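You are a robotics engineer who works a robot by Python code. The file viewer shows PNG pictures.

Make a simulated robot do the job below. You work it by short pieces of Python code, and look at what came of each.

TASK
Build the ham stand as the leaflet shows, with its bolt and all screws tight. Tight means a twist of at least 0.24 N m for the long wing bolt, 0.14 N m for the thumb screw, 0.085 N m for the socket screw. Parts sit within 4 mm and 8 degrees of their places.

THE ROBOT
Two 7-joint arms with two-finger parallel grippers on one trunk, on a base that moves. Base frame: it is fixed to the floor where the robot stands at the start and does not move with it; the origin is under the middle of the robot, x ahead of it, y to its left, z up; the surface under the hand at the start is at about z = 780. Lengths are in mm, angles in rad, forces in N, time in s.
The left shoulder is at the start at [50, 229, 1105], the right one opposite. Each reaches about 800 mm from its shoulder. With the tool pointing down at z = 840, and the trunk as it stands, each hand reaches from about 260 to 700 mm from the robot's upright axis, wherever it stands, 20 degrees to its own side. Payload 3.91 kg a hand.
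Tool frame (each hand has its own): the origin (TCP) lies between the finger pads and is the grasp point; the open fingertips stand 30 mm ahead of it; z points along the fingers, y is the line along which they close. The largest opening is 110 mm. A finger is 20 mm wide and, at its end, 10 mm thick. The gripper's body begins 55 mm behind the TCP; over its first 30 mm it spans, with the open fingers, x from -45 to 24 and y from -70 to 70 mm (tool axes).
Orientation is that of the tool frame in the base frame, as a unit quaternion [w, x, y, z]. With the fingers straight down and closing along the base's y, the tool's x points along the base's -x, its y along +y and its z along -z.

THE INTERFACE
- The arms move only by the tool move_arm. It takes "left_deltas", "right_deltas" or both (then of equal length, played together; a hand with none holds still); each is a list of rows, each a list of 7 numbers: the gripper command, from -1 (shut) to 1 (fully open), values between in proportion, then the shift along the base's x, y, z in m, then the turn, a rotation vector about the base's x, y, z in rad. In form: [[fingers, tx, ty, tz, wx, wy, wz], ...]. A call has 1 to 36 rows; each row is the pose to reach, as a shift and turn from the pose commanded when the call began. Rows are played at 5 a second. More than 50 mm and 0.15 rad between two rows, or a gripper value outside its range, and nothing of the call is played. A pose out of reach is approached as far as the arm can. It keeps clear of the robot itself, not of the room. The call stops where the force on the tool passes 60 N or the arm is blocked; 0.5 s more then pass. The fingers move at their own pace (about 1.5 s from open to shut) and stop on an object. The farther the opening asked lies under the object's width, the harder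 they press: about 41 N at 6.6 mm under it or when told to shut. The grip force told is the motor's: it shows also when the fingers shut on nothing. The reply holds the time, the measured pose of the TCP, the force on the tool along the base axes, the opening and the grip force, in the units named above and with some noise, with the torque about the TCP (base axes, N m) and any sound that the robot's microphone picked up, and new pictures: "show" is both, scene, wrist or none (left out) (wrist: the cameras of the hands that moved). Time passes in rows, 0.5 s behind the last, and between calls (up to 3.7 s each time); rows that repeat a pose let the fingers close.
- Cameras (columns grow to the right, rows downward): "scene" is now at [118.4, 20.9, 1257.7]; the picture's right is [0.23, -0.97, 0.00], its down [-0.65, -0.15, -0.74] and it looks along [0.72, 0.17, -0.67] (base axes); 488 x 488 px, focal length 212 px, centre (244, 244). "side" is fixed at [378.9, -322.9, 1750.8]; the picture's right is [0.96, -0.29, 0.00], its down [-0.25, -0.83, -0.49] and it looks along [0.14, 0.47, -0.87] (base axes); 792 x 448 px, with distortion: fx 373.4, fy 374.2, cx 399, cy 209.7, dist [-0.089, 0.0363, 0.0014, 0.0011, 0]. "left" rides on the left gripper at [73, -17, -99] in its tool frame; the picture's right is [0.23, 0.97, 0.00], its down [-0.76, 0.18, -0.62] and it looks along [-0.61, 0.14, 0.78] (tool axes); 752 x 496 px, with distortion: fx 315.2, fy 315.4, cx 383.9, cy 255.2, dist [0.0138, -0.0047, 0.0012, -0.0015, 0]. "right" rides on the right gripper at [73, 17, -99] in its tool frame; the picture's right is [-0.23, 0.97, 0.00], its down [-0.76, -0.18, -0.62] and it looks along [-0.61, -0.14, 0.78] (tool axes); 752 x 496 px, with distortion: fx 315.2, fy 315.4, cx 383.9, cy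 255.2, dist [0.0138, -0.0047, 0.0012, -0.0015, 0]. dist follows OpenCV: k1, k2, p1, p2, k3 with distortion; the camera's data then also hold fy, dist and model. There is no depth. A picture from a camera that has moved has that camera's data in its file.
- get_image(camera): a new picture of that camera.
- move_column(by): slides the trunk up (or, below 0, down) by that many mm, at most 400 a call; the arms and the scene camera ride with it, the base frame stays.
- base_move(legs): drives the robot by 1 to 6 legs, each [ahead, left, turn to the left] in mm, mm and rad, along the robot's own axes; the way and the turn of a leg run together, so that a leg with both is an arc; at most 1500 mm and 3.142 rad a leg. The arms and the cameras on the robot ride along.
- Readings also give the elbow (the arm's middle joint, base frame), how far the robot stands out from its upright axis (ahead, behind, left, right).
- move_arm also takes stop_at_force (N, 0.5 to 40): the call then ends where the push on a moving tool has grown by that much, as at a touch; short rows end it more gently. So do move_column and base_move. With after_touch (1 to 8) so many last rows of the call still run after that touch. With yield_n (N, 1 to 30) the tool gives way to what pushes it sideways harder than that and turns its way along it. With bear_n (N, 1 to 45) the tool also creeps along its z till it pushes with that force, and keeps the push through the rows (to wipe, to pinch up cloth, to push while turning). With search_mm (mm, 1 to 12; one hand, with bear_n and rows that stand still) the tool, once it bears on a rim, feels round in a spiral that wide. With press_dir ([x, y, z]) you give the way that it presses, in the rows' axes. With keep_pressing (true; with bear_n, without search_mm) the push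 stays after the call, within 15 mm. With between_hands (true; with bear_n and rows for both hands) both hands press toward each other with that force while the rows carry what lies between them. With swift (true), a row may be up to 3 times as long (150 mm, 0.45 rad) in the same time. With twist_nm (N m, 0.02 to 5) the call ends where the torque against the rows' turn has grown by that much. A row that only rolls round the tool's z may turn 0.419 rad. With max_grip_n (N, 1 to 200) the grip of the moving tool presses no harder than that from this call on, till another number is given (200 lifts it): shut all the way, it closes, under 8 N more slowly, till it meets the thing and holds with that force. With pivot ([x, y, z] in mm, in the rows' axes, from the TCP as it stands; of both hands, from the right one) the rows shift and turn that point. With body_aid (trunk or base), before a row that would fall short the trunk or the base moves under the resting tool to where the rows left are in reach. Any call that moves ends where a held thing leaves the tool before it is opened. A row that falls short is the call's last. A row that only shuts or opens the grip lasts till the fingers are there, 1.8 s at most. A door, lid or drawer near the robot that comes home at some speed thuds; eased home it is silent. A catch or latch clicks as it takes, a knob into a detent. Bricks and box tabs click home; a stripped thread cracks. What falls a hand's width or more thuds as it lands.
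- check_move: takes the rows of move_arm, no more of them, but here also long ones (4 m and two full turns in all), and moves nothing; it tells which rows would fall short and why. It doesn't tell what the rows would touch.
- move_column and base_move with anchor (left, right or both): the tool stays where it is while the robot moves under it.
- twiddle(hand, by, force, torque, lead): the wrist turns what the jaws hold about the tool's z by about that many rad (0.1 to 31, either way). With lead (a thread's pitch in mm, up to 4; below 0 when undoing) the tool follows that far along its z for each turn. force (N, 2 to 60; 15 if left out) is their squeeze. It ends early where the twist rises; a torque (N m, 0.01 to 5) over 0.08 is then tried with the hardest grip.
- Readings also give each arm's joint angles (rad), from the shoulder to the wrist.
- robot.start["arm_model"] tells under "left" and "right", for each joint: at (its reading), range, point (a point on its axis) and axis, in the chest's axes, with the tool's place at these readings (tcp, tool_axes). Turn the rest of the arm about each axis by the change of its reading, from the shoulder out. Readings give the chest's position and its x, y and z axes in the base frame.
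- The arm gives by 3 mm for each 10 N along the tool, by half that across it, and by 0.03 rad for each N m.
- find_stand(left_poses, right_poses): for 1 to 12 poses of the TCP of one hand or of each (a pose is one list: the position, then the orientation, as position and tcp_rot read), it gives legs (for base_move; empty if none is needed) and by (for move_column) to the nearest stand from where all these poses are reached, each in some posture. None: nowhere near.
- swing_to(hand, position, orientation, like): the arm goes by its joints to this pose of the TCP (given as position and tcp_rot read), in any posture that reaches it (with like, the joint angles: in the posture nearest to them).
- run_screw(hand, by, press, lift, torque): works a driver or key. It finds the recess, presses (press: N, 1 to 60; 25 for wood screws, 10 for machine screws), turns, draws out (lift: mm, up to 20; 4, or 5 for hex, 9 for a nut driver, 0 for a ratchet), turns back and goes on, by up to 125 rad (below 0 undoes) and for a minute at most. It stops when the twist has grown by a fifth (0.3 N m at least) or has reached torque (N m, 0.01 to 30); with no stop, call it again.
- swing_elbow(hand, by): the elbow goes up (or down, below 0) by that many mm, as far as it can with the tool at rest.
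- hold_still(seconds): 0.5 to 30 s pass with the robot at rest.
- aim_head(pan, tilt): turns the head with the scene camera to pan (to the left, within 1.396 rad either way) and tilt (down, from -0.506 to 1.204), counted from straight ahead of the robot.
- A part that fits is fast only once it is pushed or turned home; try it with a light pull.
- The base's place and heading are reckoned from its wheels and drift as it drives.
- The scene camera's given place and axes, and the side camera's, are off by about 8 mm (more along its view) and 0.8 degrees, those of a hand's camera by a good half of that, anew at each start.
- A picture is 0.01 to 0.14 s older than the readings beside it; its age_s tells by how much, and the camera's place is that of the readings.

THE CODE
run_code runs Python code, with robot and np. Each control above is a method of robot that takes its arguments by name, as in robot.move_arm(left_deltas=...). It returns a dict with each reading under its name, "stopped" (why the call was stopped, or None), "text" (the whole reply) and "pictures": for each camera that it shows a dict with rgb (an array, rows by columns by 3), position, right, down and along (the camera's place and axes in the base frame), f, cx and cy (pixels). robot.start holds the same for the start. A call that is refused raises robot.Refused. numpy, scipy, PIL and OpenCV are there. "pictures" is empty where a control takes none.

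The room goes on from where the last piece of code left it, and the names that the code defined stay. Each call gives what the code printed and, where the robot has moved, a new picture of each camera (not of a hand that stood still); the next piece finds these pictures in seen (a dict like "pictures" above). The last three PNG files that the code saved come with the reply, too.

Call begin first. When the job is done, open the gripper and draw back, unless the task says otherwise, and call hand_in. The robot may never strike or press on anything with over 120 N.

Request:
begin()

```text
The code runs in /workdir/runs/start0.
t: 0.0
left_position: [399.2, 440.4, 1081.1]
left_tcp_rot: [0.001, 0.0, 1.0, 0.0]
left_ft_force: [-0.9, -0.5, -0.1]
left_wrist_torque: [-0.03, 0.0, 0.07]
left_opening: 110.2
left_gripper_force: 0.1
left_joint angles: [-0.251, 2.053, 0.386, 1.665, 2.044, -1.62, 0.262]
left_elbow: [105.6, 498.6, 1248.1]
right_position: [416.1, -25.4, 1072.3]
right_tcp_rot: [0.0, 0.001, 1.0, 0.0]
right_ft_force: [0.7, -0.1, -0.4]
right_wrist_torque: [0.01, -0.03, 0.0]
right_opening: 110.0
right_gripper_force: 0.1
right_joint angles: [1.782, 0.305, -1.328, 1.632, -1.342, 1.857, -1.756]
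right_elbow: [343.6, -301.5, 1170.9]
trunk travel left (down, up): [-325.0, 178.0]
robot x, y, heading: [0.6, 2.0, -0.001]
stands out: [461.0, 295.0, 568.0, 365.0]
chest position: [-0.5, -0.4, 1104.8]
chest axes: [[1.0, 0.0, 0.0], [0.0, 1.0, 0.0], [0.0, 0.0, 1.0]]
head pan, tilt: [0.23, 0.731]
at 0 s; pictures: scene, right, left, side
```

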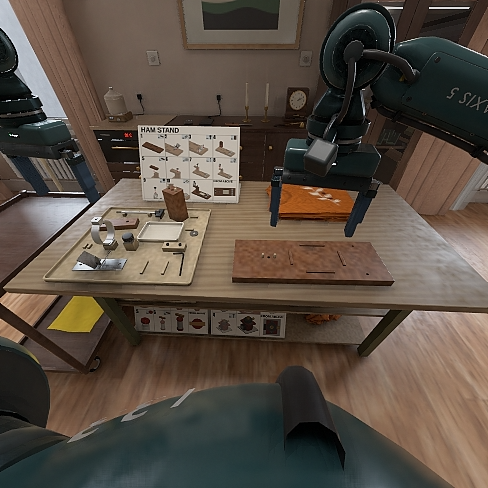

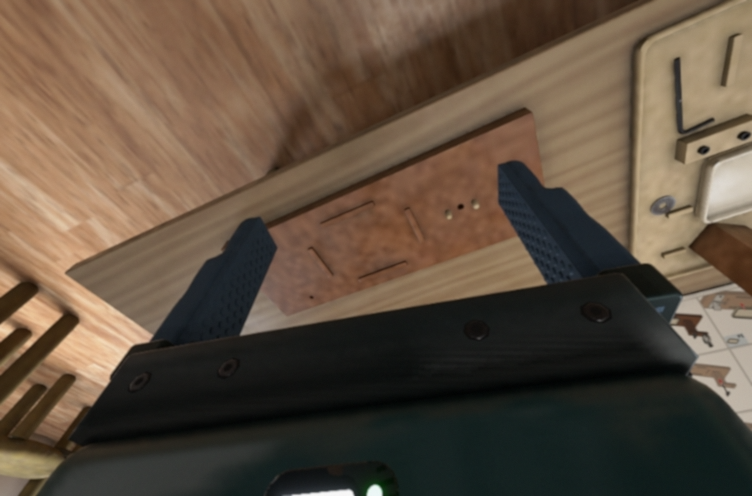

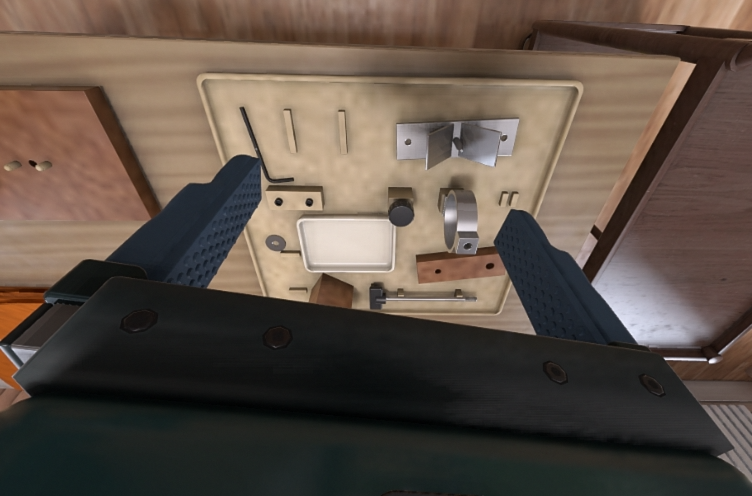

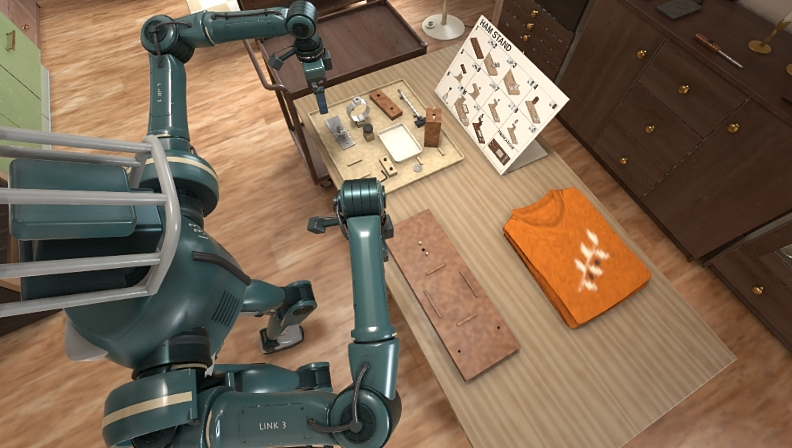

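```python
import numpy as np, cv2
from PIL import Image
print(robot.start.keys())
for k,v in robot.start['pictures'].items():
    print(k,{a:(b if a!='rgb' else b.shape) for a,b in v.items()})
print(robot.start['arm_model'])
def save(img,name,box=None,s=1):
    if box is not None:
        img=img[box[1]:box[3],box[0]:box[2]]
    if s!=1:
        img=cv2.resize(img,None,fx=s,fy=s,interpolation=cv2.INTER_CUBIC)
    Image.fromarray(img).save(name)
P=robot.start['pictures']
save(P['scene']['rgb'],'a.png',(120,115,260,215),7)
save(P['side']['rgb'],'b.png',(290,10,590,230),4)
save(P['left']['rgb'],'c.png',(190,60,600,330),3)
```

```text
dict_keys(['stopped', 'text', 't', 'left_position', 'left_tcp_rot', 'left_ft_force', 'left_wrist_torque', 'left_opening', 'left_gripper_force', 'left_joint angles', 'left_elbow', 'right_position', 'right_tcp_rot', 'right_ft_force', 'right_wrist_torque', 'right_opening', 'right_gripper_force', 'right_joint angles', 'right_elbow', 'trunk travel left (down, up)', 'robot x, y, heading', 'stands out', 'chest position', 'chest axes', 'head pan, tilt', 'pictures', 'arm_model'])
scene {'position': array([ 118.4,   20.9, 1257.7]), 'right': array([ 0.2281, -0.9736,  0.    ]), 'down': array([-0.6507, -0.1524, -0.7438]), 'along': array([ 0.7242,  0.1696, -0.6684]), 'f': 211.9, 'cx': 244.0, 'cy': 244.0, 'age_s': 0.047, 'rgb': (488, 488, 3)}
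right {'position': array([ 341.8,   -8.6, 1171. ]), 'right': array([0.2286, 0.9735, 0.    ]), 'down': array([ 0.7609, -0.1787,  0.6237]), 'along': array([ 0.6072, -0.1426, -0.7816]), 'f': 315.2, 'cx': 383.9, 'cy': 255.2, 'fy': 315.4, 'dist': array([ 0.0138, -0.0047,  0.0012, -0.0015,  0.    ]), 'model': 'radial', 'age_s': 0.026, 'rgb': (496, 752, 3)}
left {'position': array([ 325.1,  423.7, 1178.5]), 'right': array([-0.2288,  0.9735,  0.0011]), 'down': array([0.7602, 0.178 , 0.6248]), 'along': array([ 0.6081,  0.1437, -0.7808]), 'f': 315.2, 'cx': 383.9, 'cy': 255.2, 'fy': 315.4, 'dist': array([ 0.0138, -0.0047,  0.0012, -0.0015,  0.    ]), 'model': 'radial', 'age_s': 0.039, 'rgb': (496, 752, 3)}
side {'position': array([ 378.9, -322.9, 1750.8]), 'right': array([ 0.9579, -0.287 ,  0.    ]), 'down': array([-0.2502, -0.835 , -0.4901]), 'along': array([ 0.1407,  0.4694, -0.8717]), 'f': 373.4, 'cx': 399.0, 'cy': 209.7, 'fy': 374.2, 'dist': array([-0.089 ,  0.0363,  0.0014,  0.0011,  0.    ]), 'model': 'radial', 'age_s': 0.1, 'rgb': (448, 792, 3)}
{'left': {'at': [-0.2515, 2.05286, 0.38519, 1.66574, 2.0443, -1.61932, 0.26145], 'range': [[-1.15192, 2.96706], [-0.40143, 2.56563], [-2.56563, 2.56563], [0.03491, 2.51327], [-2.86234, 2.86234], [-2.00713, 2.00713], [-3.00197, 3.00197]], 'point': [[50.0, 164.6, 0.0], [50.0, 229.0, 0.0], [60.7, 311.4, 41.8], [105.4, 500.2, 141.0], [202.2, 492.8, 154.9], [399.0, 440.2, 164.8], [399.1, 440.3, 109.8]], 'axis': [[0.0, -1.0, 0.0], [0.9686, 0.0, -0.2488], [-0.1153, -0.886, -0.4491], [0.1597, 0.4297, -0.8888], [-0.965, 0.2575, -0.0489], [-0.2578, -0.9662, -0.0003], [-0.0004, -0.0002, 1.0]], 'slides': [False, False, False, False, False, False, False], 'tcp': [399.1, 440.3, -25.2], 'tool_axes': [[-1.0, -0.0008, -0.0004], [-0.0008, 1.0, 0.0002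], [0.0004, 0.0002, -1.0]]}, 'right': {'at': [1.78233, 0.30456, -1.32889, 1.63223, -1.34146, 1.85686, -1.75545], 'range': [[-1.15192, 2.96706], [-0.40143, 2.56563], [-2.56563, 2.56563], [0.03491, 2.51327], [-2.86234, 2.86234], [-2.00713, 2.00713], [-3.00197, 3.00197]], 'point': [[50.0, -164.6, 0.0], [50.0, -229.0, 0.0], [136.7, -256.9, 18.6], [343.8, -303.5, 68.0], [379.7, -217.8, 99.5], [415.8, -25.5, 157.1], [415.8, -25.4, 102.1]], 'axis': [[0.0, -1.0, 0.0], [0.2099, 0.0, -0.9777], [0.9327, -0.2999, 0.2003], [-0.2741, -0.2285, 0.9342], [0.1768, 0.9429, 0.2825], [-0.9829, 0.1843, 0.0001], [-0.0001, 0.0003, -1.0]], 'slides': [False, False, False, False, False, False, False], 'tcp': [415.8, -25.4, -32.9], 'tool_axes': [[-1.0, 0.0006, 0.0001], [0.0006, 1.0, 0.0003], [-0.0001, 0.0003, -1.0]]}}
at 0 s; pictures: a.png, b.png, c.png
```

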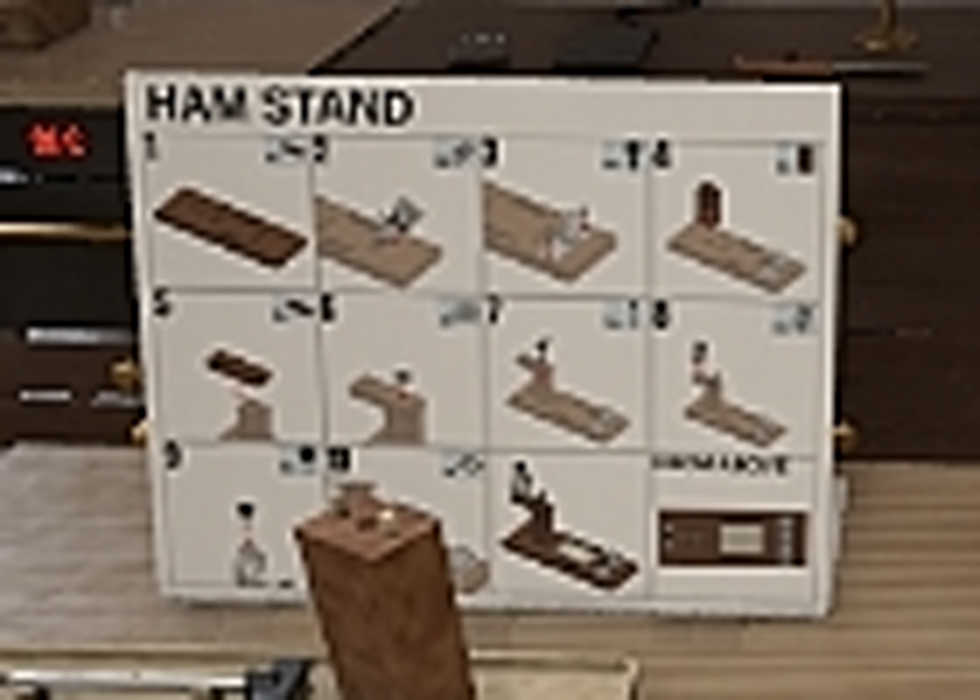

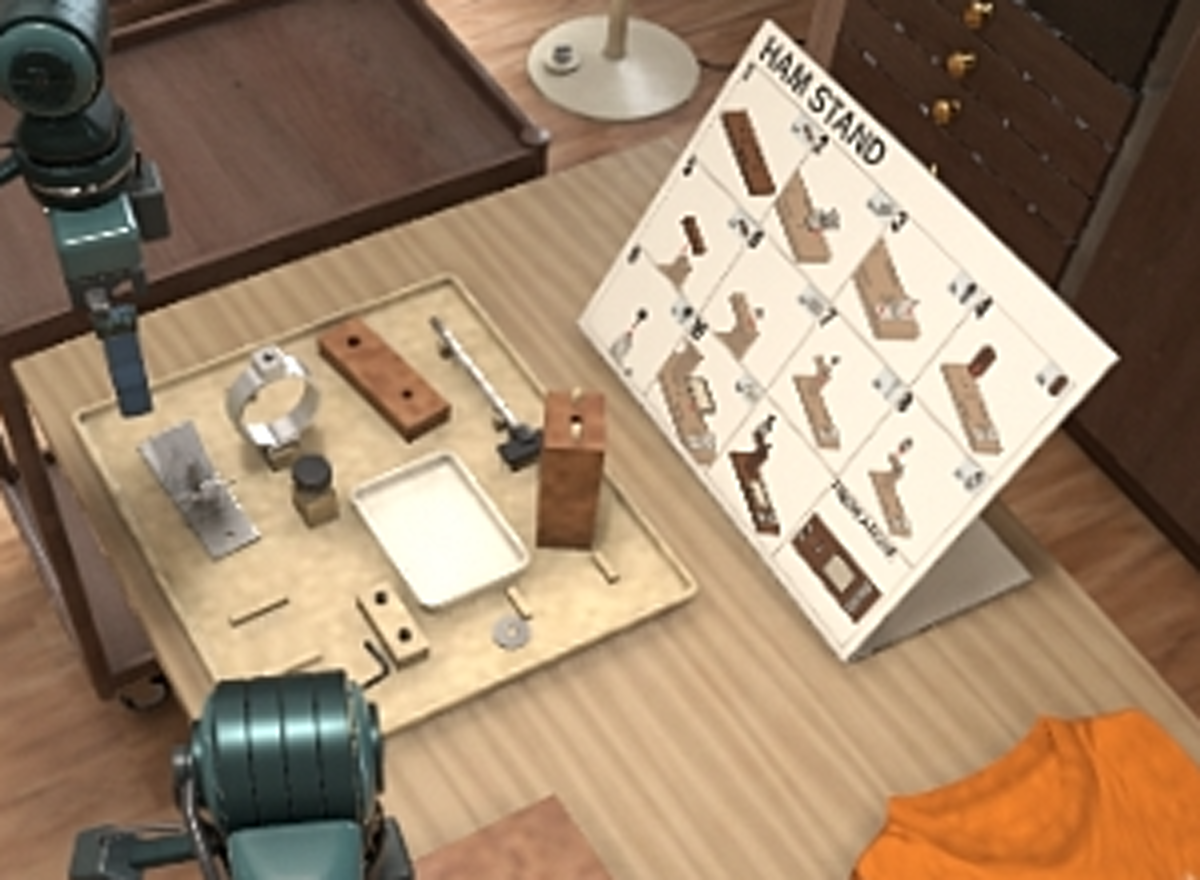

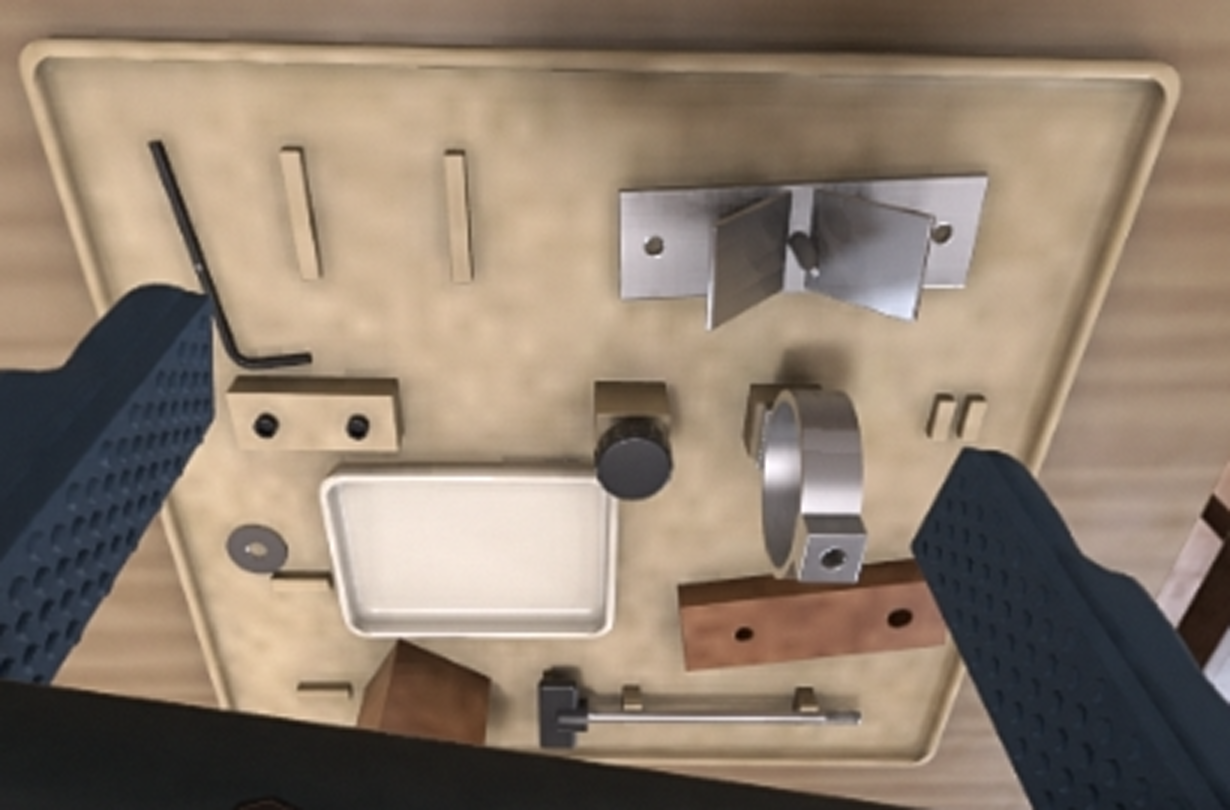

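```python
from scipy.spatial.transform import Rotation as Rot
np.set_printoptions(precision=3,suppress=True,linewidth=160)
def camK(c):
    return np.array([[c['f'],0,c['cx']],[0,c.get('fy',c['f']),c['cy']],[0,0,1.]]), np.array(c.get('dist',np.zeros(5)),float)
def camR(c):
    M=np.array([c['right'],c['down'],c['along']]).T
    u,s,vt=np.linalg.svd(M); return u@vt
def ray(c,uv):
    K,d=camK(c)
    p=cv2.undistortPoints(np.array([[uv]],float),K,d)[0,0]
    v=camR(c)@np.array([p[0],p[1],1.]); return np.array(c['position'],float),v/np.linalg.norm(v)
def onz(c,uv,z):
    o,v=ray(c,uv); return o+v*(z-o[2])/v[2]
def proj(c,P):
    K,d=camK(c)
    P=np.atleast_2d(np.array(P,float))
    X=(P-c['position'])@camR(c)
    uv,_=cv2.projectPoints(X,np.zeros(3),np.zeros(3),K,d)
    return uv[:,0,:].squeeze()
def tri(obs):
    A=np.zeros((3,3));b=np.zeros(3);rs=[]
    for c,uv in obs:
        o,v=ray(c,uv);M=np.eye(3)-np.outer(v,v);A+=M;b+=M@o;rs.append((o,M))
    p=np.linalg.solve(A,b)
    return p,[round(float(np.linalg.norm(M@(p-o))),2) for o,M in rs]
P0=robot.start['pictures']
sc,sd=P0['scene'],P0['side']
for n,a,b in [('TL',(138,125),(482,15)),('TR',(240,127),(569.5,98.75)),('BL',(143,200),(435,90.5)),('BR',(238,203),(502,175))]:
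    print(n,tri([(sc,a),(sd,b)]))
for n,a,b in [('board FL',(235,240),(429,209)),('board FR',(370,242),(519,347)),('board NR',(393,280),(467,379))]:
    print(n,tri([(sc,a),(sd,b)]))
L=P0['left']
for n,a,b in [('washer',(275.7,243),(417.7,168)),('thumb',(401.3,214),(368,127.5)),('ringtop',(467.5,246),(357,99)),('screw1',(279,202),(391,168.7)),('screw2',(309.3,202.3),(385,159.5))]:
    print(n,tri([(L,a),(sd,b)]))
```

```text
TL (array([ 948.161,  655.331, 1046.414]), [3.33, 3.33])
TR (array([1030.359,  252.77 , 1041.3  ]), [2.3, 2.3])
BL (array([801.375, 628.569, 791.301]), [2.45, 2.45])
BR (array([883.622, 226.292, 781.845]), [0.28, 0.28])
board FL (array([615.925, 165.115, 808.003]), [2.73, 2.73])
board FR (array([ 705.366, -261.269,  805.845]), [5.4, 5.4])
board NR (array([ 557.516, -291.776,  802.832]), [4.86, 4.86])
washer (array([638.341, 326.952, 787.887]), [4.69, 4.69])
thumb (array([519.711, 491.609, 836.034]), [2.33, 2.33])
ringtop (array([504.945, 559.382, 901.909]), [2.03, 2.03])
screw1 (array([553.2  , 334.694, 807.055]), [4.5, 4.5])
screw2 (array([544.493, 373.665, 807.637]), [4.2, 4.2])
at 0 s; pictures: none, as the robot has not moved
```

```python
S={'last':robot.start,'g':{'left':1.0,'right':1.0}}
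def q2R(q): return Rot.from_quat([q[1],q[2],q[3],q[0]]).as_matrix()
def R2q(R):
    q=Rot.from_matrix(R).as_quat(); return [float(q[3]),float(q[0]),float(q[1]),float(q[2])]
def rv(v): return Rot.from_rotvec(np.array(v,float)).as_matrix()
RD=np.diag([-1.,1,-1])
def Rdown(yaw=0,pitch=0,roll=0):
    # pitch>0: fingers point forward
    return rv([0,0,yaw])@rv([0,-pitch,0])@rv([roll,0,0])@RD
def pose(h,r=None):
    r=r or S['last']; return np.array(r[h+'_position'],float),q2R(r[h+'_tcp_rot'])
def upd(r):
    if 'left_position' in r: S['last']=r
    return r
def rep(h,r=None):
    r=r or S['last']; p,R=pose(h,r)
    print(h,'t',r['t'],'p',p,'z',R[:,2],'yaw %.3f'%np.arctan2(-R[0,1],R[1,1]),'F',np.array(r[h+'_ft_force']),'T',np.array(r[h+'_wrist_torque']),'op',r[h+'_opening'],'gf',r[h+'_gripper_force'],'stop:',r['stopped'])
def op2g(mm): return float(np.clip(mm/55.-1,-1,1))
def mkrows(d,w,g,step=40,astep=0.13,hold=0,n=None):
    d=np.array(d,float);w=np.array(w,float)
    n=n or max(1,int(np.ceil(max(np.linalg.norm(d)/step,np.linalg.norm(w)/astep))))
    rows=[[g]+list(d*(i+1)/n/1000)+list(w*(i+1)/n) for i in range(n)]
    return rows+[rows[-1]]*hold
def mv(h,d=(0,0,0),w=(0,0,0),g=None,step=40,astep=0.13,hold=0,n=None,quiet=False,**kw):
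    if g is not None: S['g'][h]=g
    rows=mkrows(d,w,S['g'][h],step,astep,hold,n)
    r=upd(robot.move_arm(**{h+'_deltas':[[float(x) for x in q] for q in rows]},**kw))
    if not quiet: rep(h)
    return r
def delta(h,p=None,R=None):
    p0,R0=pose(h)
    d=np.zeros(3) if p is None else np.array(p,float)-p0
    w=np.zeros(3) if R is None else Rot.from_matrix(R@R0.T).as_rotvec()
    return d,w
def go(h,p=None,R=None,**kw):
    d,w=delta(h,p,R); return mv(h,d,w,**kw)
def chk(h,p=None,R=None):
    d,w=delta(h,p,R)
    rows=mkrows(d,w,S['g'][h],step=60,astep=0.2)
    r=robot.check_move(**{h+'_deltas':[[float(x) for x in q] for q in rows]})
    print(r['text']); return r
def img(cam):
    r=robot.get_image(camera=cam); upd(r); return r['pictures'][cam]
r=chk('left',[760,420,1040],Rdown(0.0,0.7))
r=robot.get_image(camera='left'); print(r.keys()); print(r['text'])
```

```text
left hand would fall short: row 7 (row 7: joint 1, 2 at its end (1 is at the shoulder); short by 54.0 mm and 0.105 rad; no clear posture reaches the last pose from here; it does with the base 100.0 mm ahead and 0.0 to the left; it does with the tool turned by [0.279, -0.367, 0.244] rad about the base axes; with body_aid the robot looks for a place from which the rows are in reach)
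dict_keys(['stopped', 'text', 'taken', 'pictures'])
taken
at 0 s; pictures: scene, side
```

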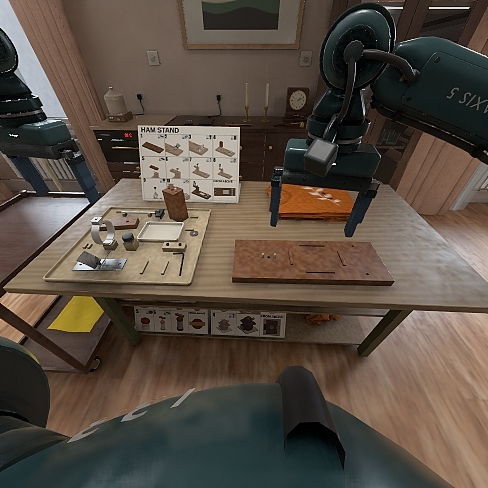

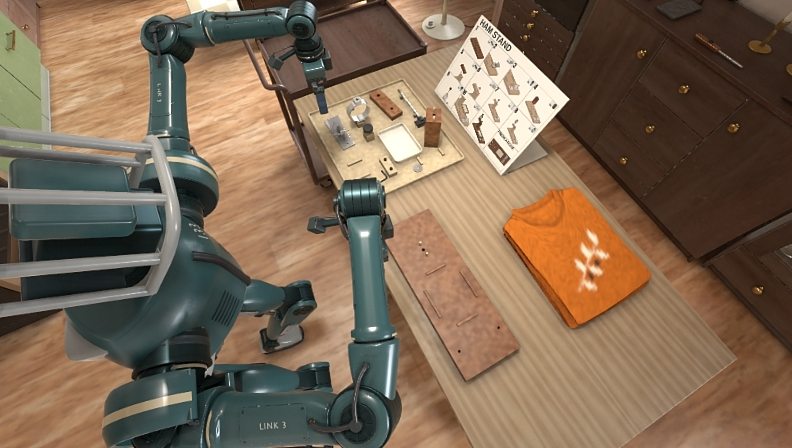

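```python
AM=robot.start['arm_model']
from scipy.optimize import least_squares
def fk(h,q,full=False):
    m=AM[h];R=np.eye(3);t=np.zeros(3);pts=[]
    for i in range(7):
        a=np.array(m['axis'][i]);a=a/np.linalg.norm(a);p=np.array(m['point'][i])
        pts.append(R@p+t)
        Ri=rv(a*(q[i]-m['at'][i]));ti=p-Ri@p
        t=R@ti+t;R=R@Ri
    tcp=R@np.array(m['tcp'])+t;Rt=R@np.array(m['tool_axes']).T
    return (tcp,Rt,np.array(pts)) if full else (tcp,Rt)
def chest(r=None):
    r=r or S['last'];return np.array(r['chest position'],float),np.array(r['chest axes'],float).T
def ik(h,p,R,q0,ch=None,wreg=0.5):
    cp,cR=ch or chest()
    pl=cR.T@(np.array(p,float)-cp);Rl=cR.T@R
    rg=np.array(AM[h]['range']);q0=np.clip(np.array(q0,float),rg[:,0]+.051,rg[:,1]-.051)
    def f(q):
        t,Rt=fk(h,q)
        return np.r_[(t-pl),300*Rot.from_matrix(Rt@Rl.T).as_rotvec(),wreg*(q-q0)]
    s=least_squares(f,q0,bounds=(rg[:,0]+.05,rg[:,1]-.05))
    return s.x,np.linalg.norm(s.fun[:6])
for h in ['left','right']:
    print(fk(h,np.zeros(7),True))
qL0=[1.3,0.5,1.0,1.6,1.0,1.5,0]
for q0 in [[1.78,0.3,1.33,1.63,1.34,1.86,1.76],[1.78,0.3,1.33,1.63,-1.8,-1.86,0],[1.78,0.3,-1.33,1.63,-1.34,1.86,0],[1.78,0.3,-1.33,1.63,1.8,-1.86,0]]:
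  for p,R in [([399,440,1081],Rdown()),([760,420,1040],Rdown(0,0.7)),([550,400,850],Rdown(.2))]:
    q,e=ik('left',p,R,q0);print(q,round(e,1),fk('left',q,True)[2][3]+chest()[0])
  print()
```

```text
(array([  49.961,  229.029, -799.949]), array([[-1., -0.,  0.],
       [-0.,  1.,  0.],
       [-0.,  0., -1.]]), array([[  50.   ,  164.6  ,    0.   ],
       [  50.   ,  229.   ,    0.   ],
       [  49.971,  229.029,  -93.013],
       [  70.032,  228.941, -309.997],
       [  49.994,  229.019, -406.   ],
       [  49.949,  228.943, -609.949],
       [  50.005,  229.051, -664.949]]))
(array([  49.839, -229.099, -799.997]), array([[-1., -0., -0.],
       [-0.,  1., -0.],
       [ 0., -0., -1.]]), array([[  50.   , -164.6  ,    0.   ],
       [  50.   , -229.   ,    0.   ],
       [  49.982, -229.025,  -92.958],
       [  69.952, -229.064, -309.992],
       [  49.926, -229.073, -406.036],
       [  49.921, -229.038, -609.997],
       [  49.834, -229.051, -664.998]]))
[ 1.759 -0.275  1.26   1.661  1.346  1.908  1.688] 0.0 [ 346.52   162.738 1167.587]
[1.716 0.248 1.752 0.132 1.62  1.019 2.698] 11.0 [ 342.587  323.745 1144.155]
[ 1.457 -0.239  1.598  1.154  1.65   1.477  2.421] 0.0 [ 353.403  174.664 1069.654]

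[ 1.892 -0.305  1.422  1.661 -1.905 -1.779 -1.414] 0.0 [ 334.767  154.336 1202.824]
[ 1.698  0.247  1.477  0.132 -1.244 -1.037 -0.439] 10.9 [ 342.583  323.739 1144.195]
[ 1.436 -0.24   1.561  1.155 -1.46  -1.498 -0.718] 0.0 [ 352.68   174.499 1064.105]

[ 2.127  1.312 -1.707  1.661 -1.386  1.957 -2.766] 0.0 [ 134.766  523.157 1154.451]
[ 1.759  0.632 -1.748  0.718 -1.57   0.903 -2.952] 39.7 [ 307.251  395.96  1150.126]
[ 1.436  0.894 -1.56   1.154 -1.61   1.45  -2.68 ] 0.0 [ 257.36   457.735 1076.682]

[ 2.129  1.312 -1.709  1.661  1.756 -1.957  0.376] 0.0 [ 134.623  523.183 1154.545]
[ 1.688  0.374 -1.335  0.131  1.492 -1.021 -0.286] 10.9 [ 342.581  323.807 1144.021]
[ 1.418  0.894 -1.528  1.155  1.514 -1.462  0.461] 0.0 [ 256.885  457.763 1073.576]
at 0 s; pictures: none, as the robot has not moved
```

```python
def swing(h,p,R,q0):
    q,e=ik(h,p,R,q0); print('ik',q,round(e,1))
    r=upd(robot.swing_to(hand=h,position=[float(x) for x in p],orientation=R2q(R),like=[float(x) for x in q]))
    rep(h); print(r[h+'_joint angles'],r[h+'_elbow'],r['chest position']); return r
r=swing('left',[720,400,1060],Rdown(0.0,0.65),[1.7,0.6,-1.5,0.7,1.6,-1.1,0])
print(r['text'])
c=img('left')
save(c['rgb'][::-1,::-1].copy(),'a.png',None,2)
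```

```text
ik [ 1.751  0.612 -1.543  0.647  1.531 -1.118  0.039] 0.0
left t 4.4 p [ 720.4  399.3 1059.4] z [ 0.605 -0.001 -0.797] yaw 0.003 F [0.4 0.3 0.5] T [ 0.01 -0.02  0.01] op 110.2 gf 0.1 stop: None
[1.714, 0.613, -1.431, 0.653, 1.44, -1.15, 0.044] [310.0, 391.5, 1145.6] [-0.5, -0.4, 1104.8]
t: 4.4
left_position: [720.4, 399.3, 1059.4]
left_tcp_rot: [0.319, -0.002, 0.948, -0.001]
left_ft_force: [0.4, 0.3, 0.5]
left_wrist_torque: [0.01, -0.02, 0.01]
left_opening: 110.2
left_gripper_force: 0.1
left_joint angles: [1.714, 0.613, -1.431, 0.653, 1.44, -1.15, 0.044]
left_elbow: [310.0, 391.5, 1145.6]
right_position: [416.0, -25.3, 1072.3]
right_tcp_rot: [0.0, 0.001, 1.0, 0.0]
right_ft_force: [-0.5, 0.1, 0.6]
right_wrist_torque: [-0.03, 0.0, 0.01]
right_opening: 110.0
right_gripper_force: 0.0
right_joint angles: [1.782, 0.304, -1.328, 1.632, -1.342, 1.857, -1.756]
right_elbow: [343.6, -301.5, 1170.9]
trunk travel left (down, up): [-325.0, 178.0]
robot x, y, heading: [0.6, 2.0, -0.001]
stands out: [746.0, 295.0, 470.0, 365.0]
chest position: [-0.5, -0.4, 1104.8]
chest axes: [[1.0, 0.0, 0.0], [0.0, 1.0, -0.0001], [0.0, 0.0001, 1.0]]
head pan, tilt: [0.23, 0.731]
at 4 s; pictures: scene, left, side, a.png
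```

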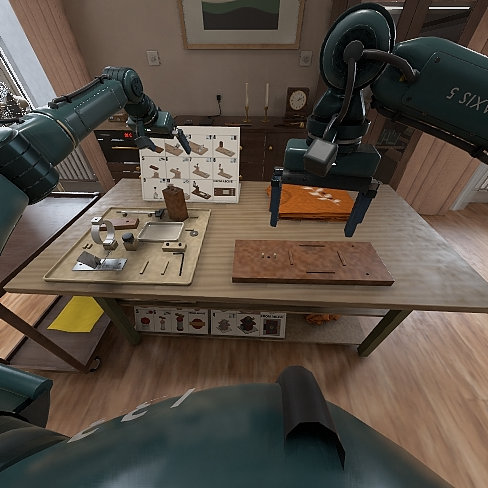

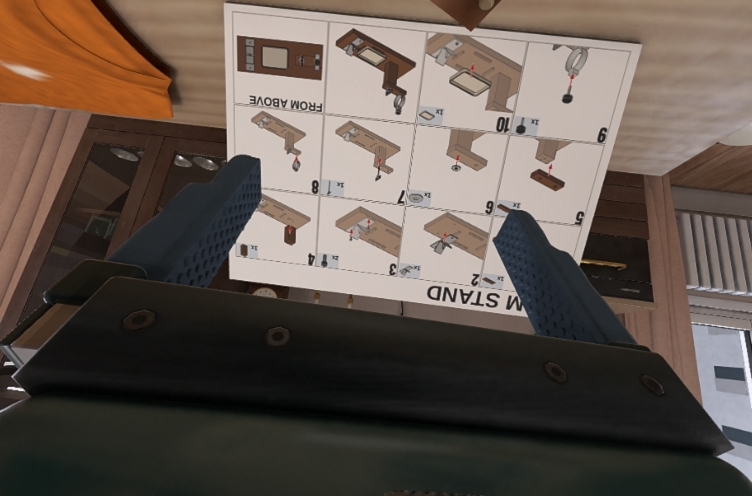

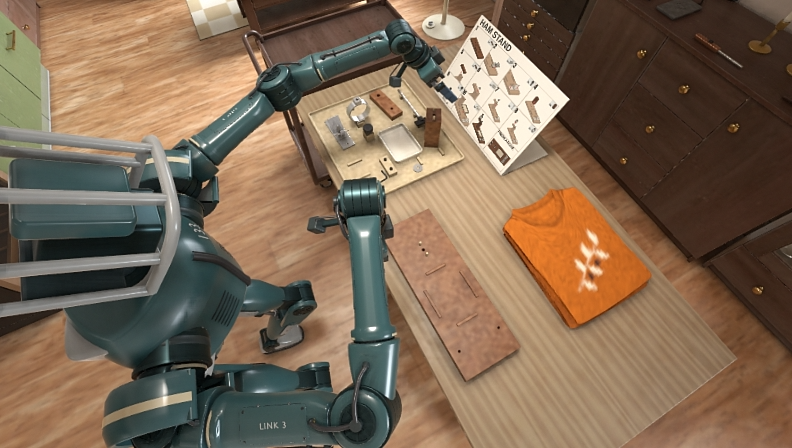

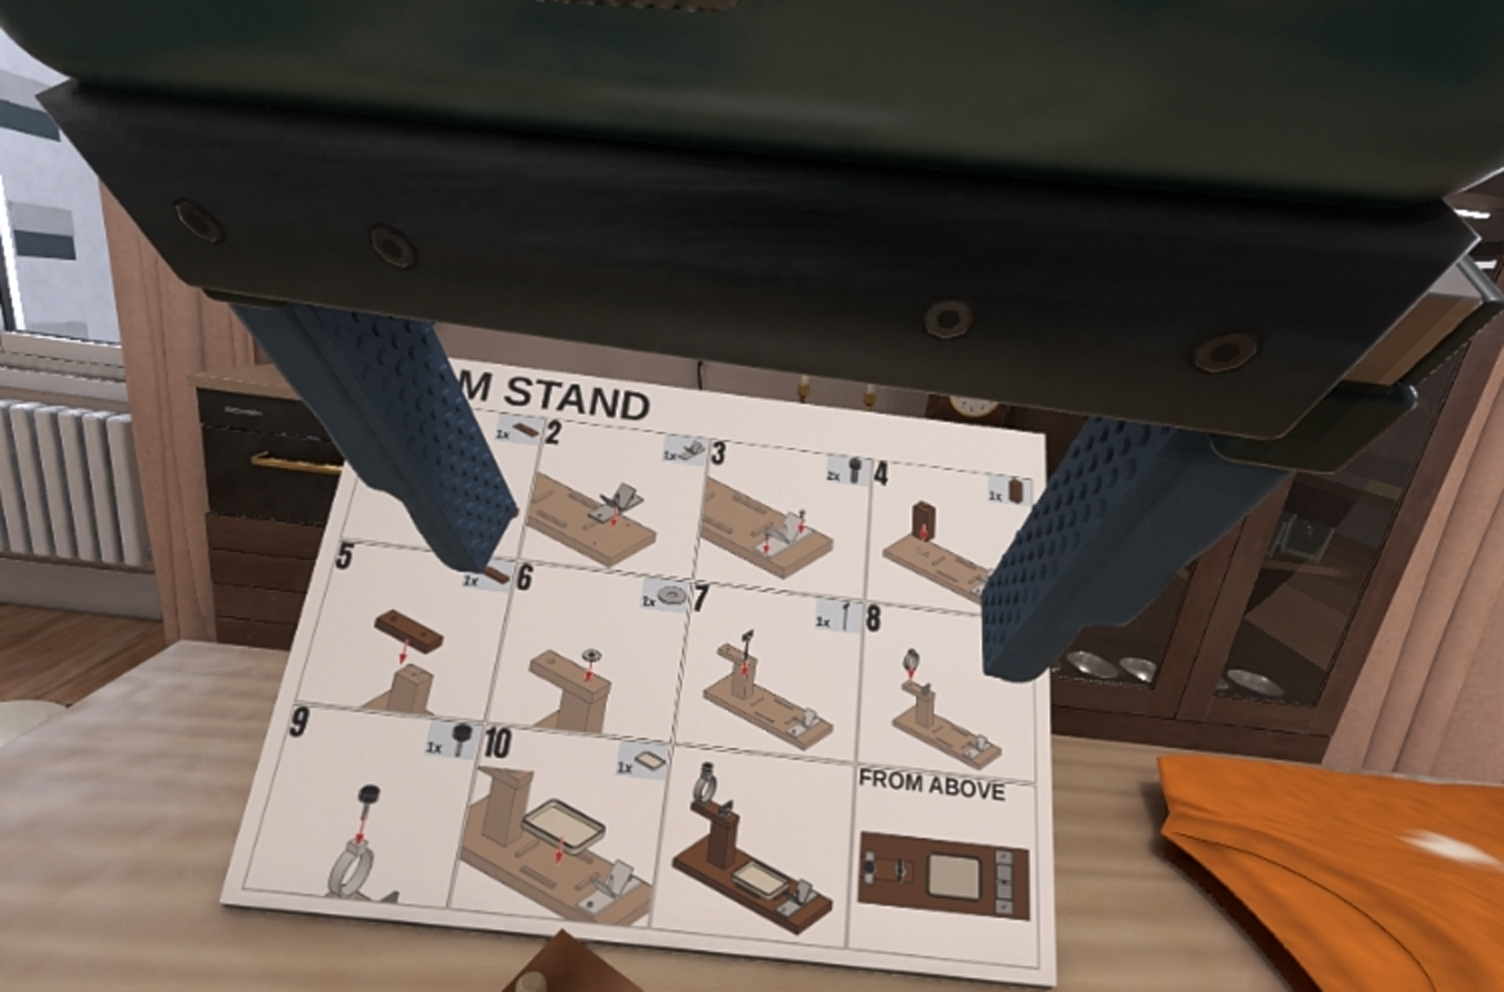

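```python
TH=0.2
def uv(p): return rv([0,0,-TH])@np.array(p,float)
sd=seen['side'];sc=seen['scene']
save(sd['rgb'],'a.png',(200,150,480,448),3)
save(sc['rgb'],'b.png',(0,260,488,400),3)
for n,px,z in [('caster',(303,335),30),('leg',(312,290),150),('table near',(388,290),780),('table near2',(460,440),780),('corner',(293,100),780)]:
    p=onz(sd,px,z);print(n,p,uv(p))
for n,px,z in [('edge',(100,294),780),('edge',(400,306),780),('legL',(135,345),0),('legR',(362,356),0)]:
    p=onz(sc,px,z);print(n,p,uv(p))
```

```text
caster [ 56.591 109.459  30.   ] [77.209 96.034 30.   ]
leg [151.841 260.485 150.   ] [200.565 225.126 150.   ]
table near [436.962 -26.687 780.   ] [ 422.95  -112.966  780.   ]
table near2 [ 496.301 -411.327  780.   ] [ 404.69  -501.727  780.   ]
corner [297.021 749.003 780.   ] [439.904 675.064 780.   ]
edge [353.575 471.04  780.   ] [440.108 391.406 780.   ]
edge [ 496.678 -298.201  780.   ] [ 427.534 -390.931  780.   ]
legL [483.103 755.801   0.   ] [623.628 644.758   0.   ]
legR [ 719.366 -516.074    0.   ] [ 602.498 -648.703    0.   ]
at 4 s; pictures: a.png, b.png
```

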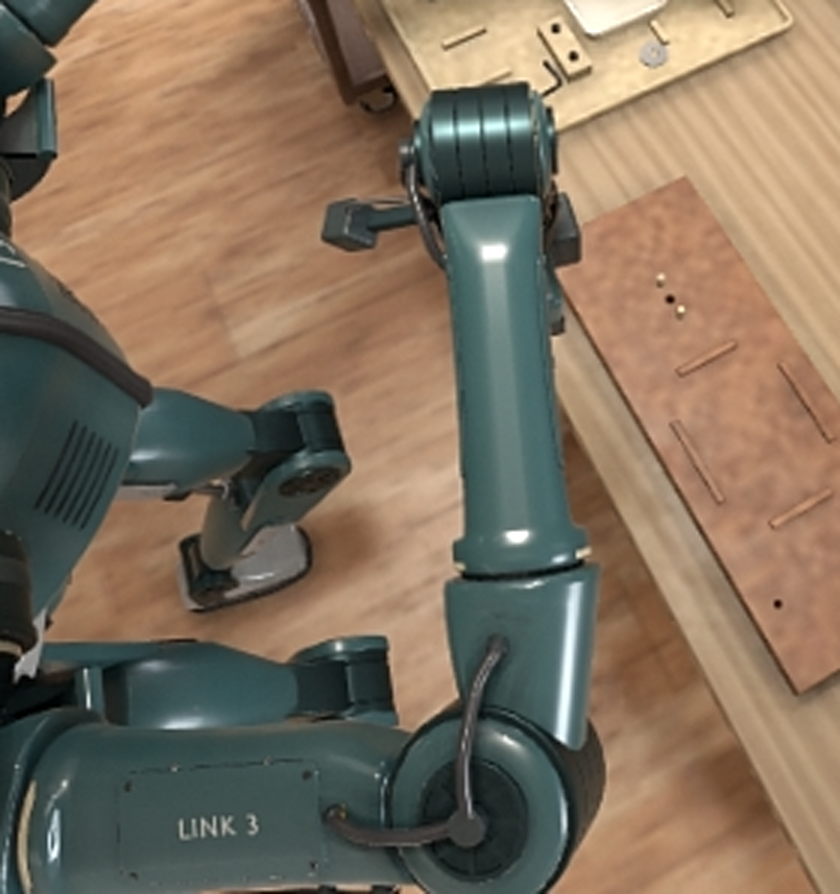

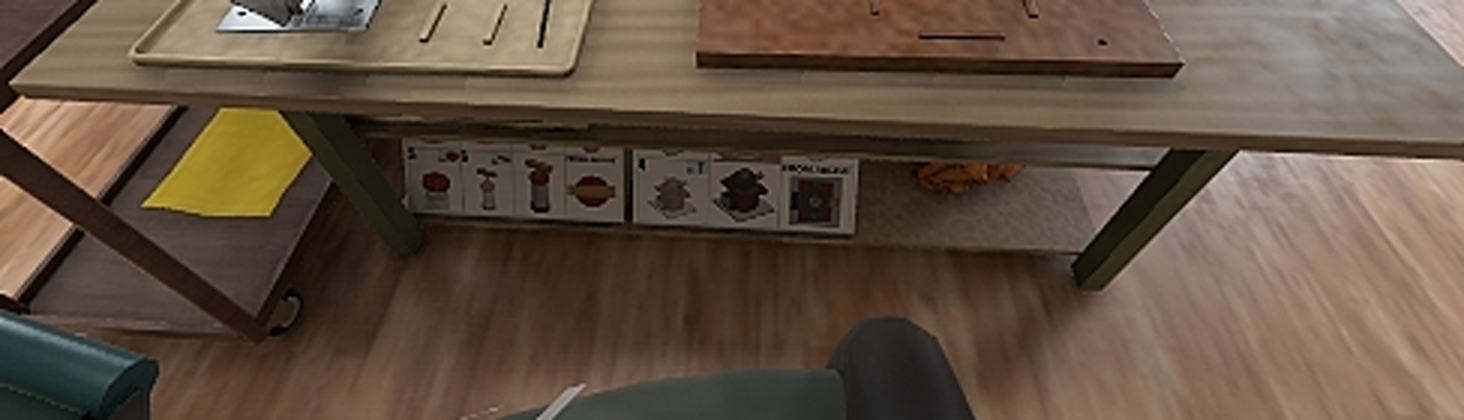

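```python
r=upd(robot.base_move(legs=[[0,0,0.2],[110,0,0]],stop_at_force=15))
print(r['text'])
```

```text
t: 9.1
left_position: [734.2, 553.7, 1060.1]
left_tcp_rot: [0.317, -0.095, 0.943, 0.03]
left_ft_force: [0.5, -0.1, 0.4]
left_wrist_torque: [0.02, 0.01, 0.02]
left_opening: 110.2
left_gripper_force: 0.0
left_joint angles: [1.714, 0.613, -1.431, 0.654, 1.44, -1.15, 0.044]
left_elbow: [332.7, 464.5, 1147.5]
right_position: [518.7, 78.0, 1071.7]
right_tcp_rot: [0.0, -0.1, 0.995, 0.0]
right_ft_force: [0.8, -0.6, -0.5]
right_wrist_torque: [0.0, 0.01, 0.01]
right_opening: 110.0
right_gripper_force: 0.1
right_joint angles: [1.782, 0.305, -1.328, 1.632, -1.342, 1.857, -1.756]
right_elbow: [504.0, -208.5, 1174.0]
trunk travel left (down, up): [-325.0, 178.0]
robot x, y, heading: [106.6, 18.6, 0.198]
stands out: [746.0, 295.0, 470.0, 365.0]
chest position: [106.2, 21.5, 1104.8]
chest axes: [[0.9806, 0.196, -0.0003], [-0.196, 0.9806, 0.0], [0.0003, 0.0, 1.0]]
head pan, tilt: [0.23, 0.731]
at 9 s; pictures: scene, right, left, side
```

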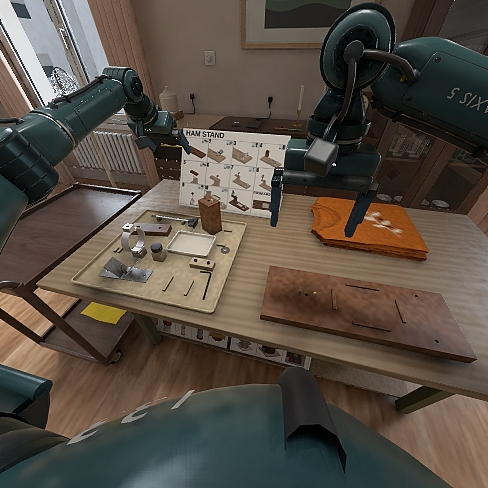

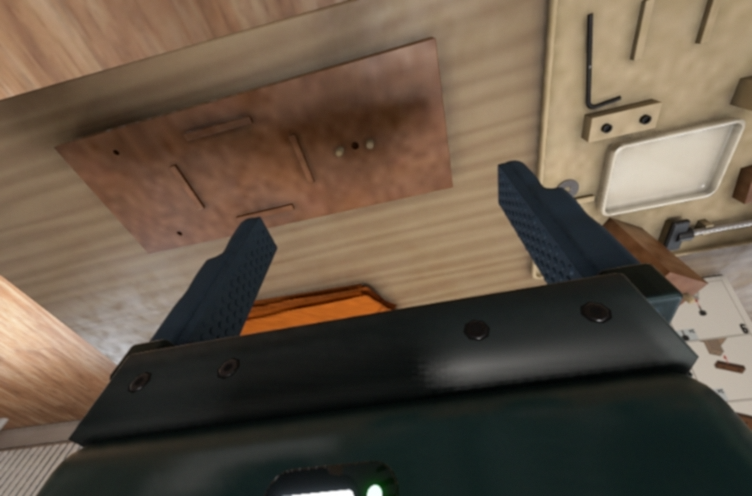

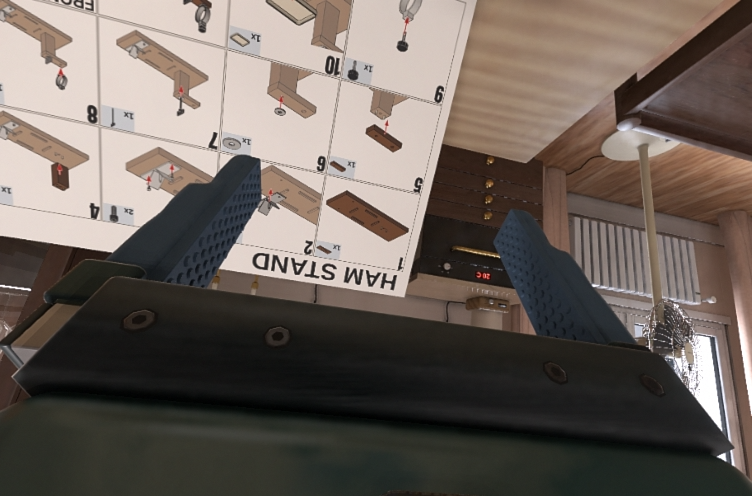

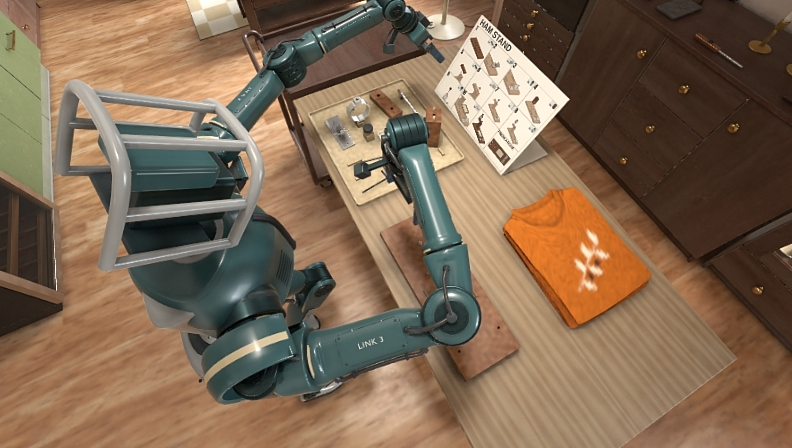

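```python
def W(u,v,z): return rv([0,0,TH])@np.array([u,v,z],float)
def Rt(yaw=0,pitch=0,roll=0): return Rdown(TH+yaw,pitch,roll)
go('right',W(540,-260,1072))
def rectify(c,o,ex,ey,w,h,s):
    xs,ys=np.meshgrid(np.arange(int(w*s))/s,np.arange(int(h*s))/s)
    Pw=np.array(o)[None,None]+xs[...,None]*np.array(ex)+ys[...,None]*np.array(ey)
    K,d=camK(c);X=(Pw-c['position'])@camR(c)
    x=X[...,0]/X[...,2];y=X[...,1]/X[...,2];r2=x*x+y*y
    k=1+d[0]*r2+d[1]*r2*r2
    xd=x*k+2*d[2]*x*y+d[3]*(r2+2*x*x);yd=y*k+d[2]*(r2+2*y*y)+2*d[3]*x*y
    mx=(K[0,0]*xd+K[0,2]).astype(np.float32);my=(K[1,1]*yd+K[1,2]).astype(np.float32)
    mx[X[...,2]<=0]=-10
    return cv2.remap(c['rgb'],mx,my,cv2.INTER_CUBIC)
TL=np.array([948,655,1046.]);ex=np.array([82,-402,0.]);ex/=np.linalg.norm(ex);ey=np.array([-147,-27,-257.]);ey/=np.linalg.norm(ey)
LV=[]
for i,(p,pit) in enumerate([(W(860,170,960),0.7),(W(860,330,960),0.7),(W(880,230,1040),0.8)]):
    if i==0: go('left',W(830,170,1040),Rt(0,0.7))
    if i==0: 
        print(seen.keys())
        break
c=img('left');save(rectify(c,TL,ex,ey,420,300,3.5),'a.png')
```

```text
right t 10.9 p [ 579.1 -150.6 1071.8] z [ 0.  0. -1.] yaw 0.200 F [0.8 0.4 0.2] T [ 0.    0.   -0.03] op 110.0 gf 0.1 stop: None
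left t 12.7 p [ 779.   331.1 1039.6] z [ 0.633  0.129 -0.763] yaw 0.199 F [-0.2 -0.1  0.4] T [-0.01 -0.03  0.01] op 110.2 gf 0.1 stop: None
dict_keys(['scene', 'right', 'left', 'side'])
at 13 s; pictures: scene, right, left, side, a.png
```

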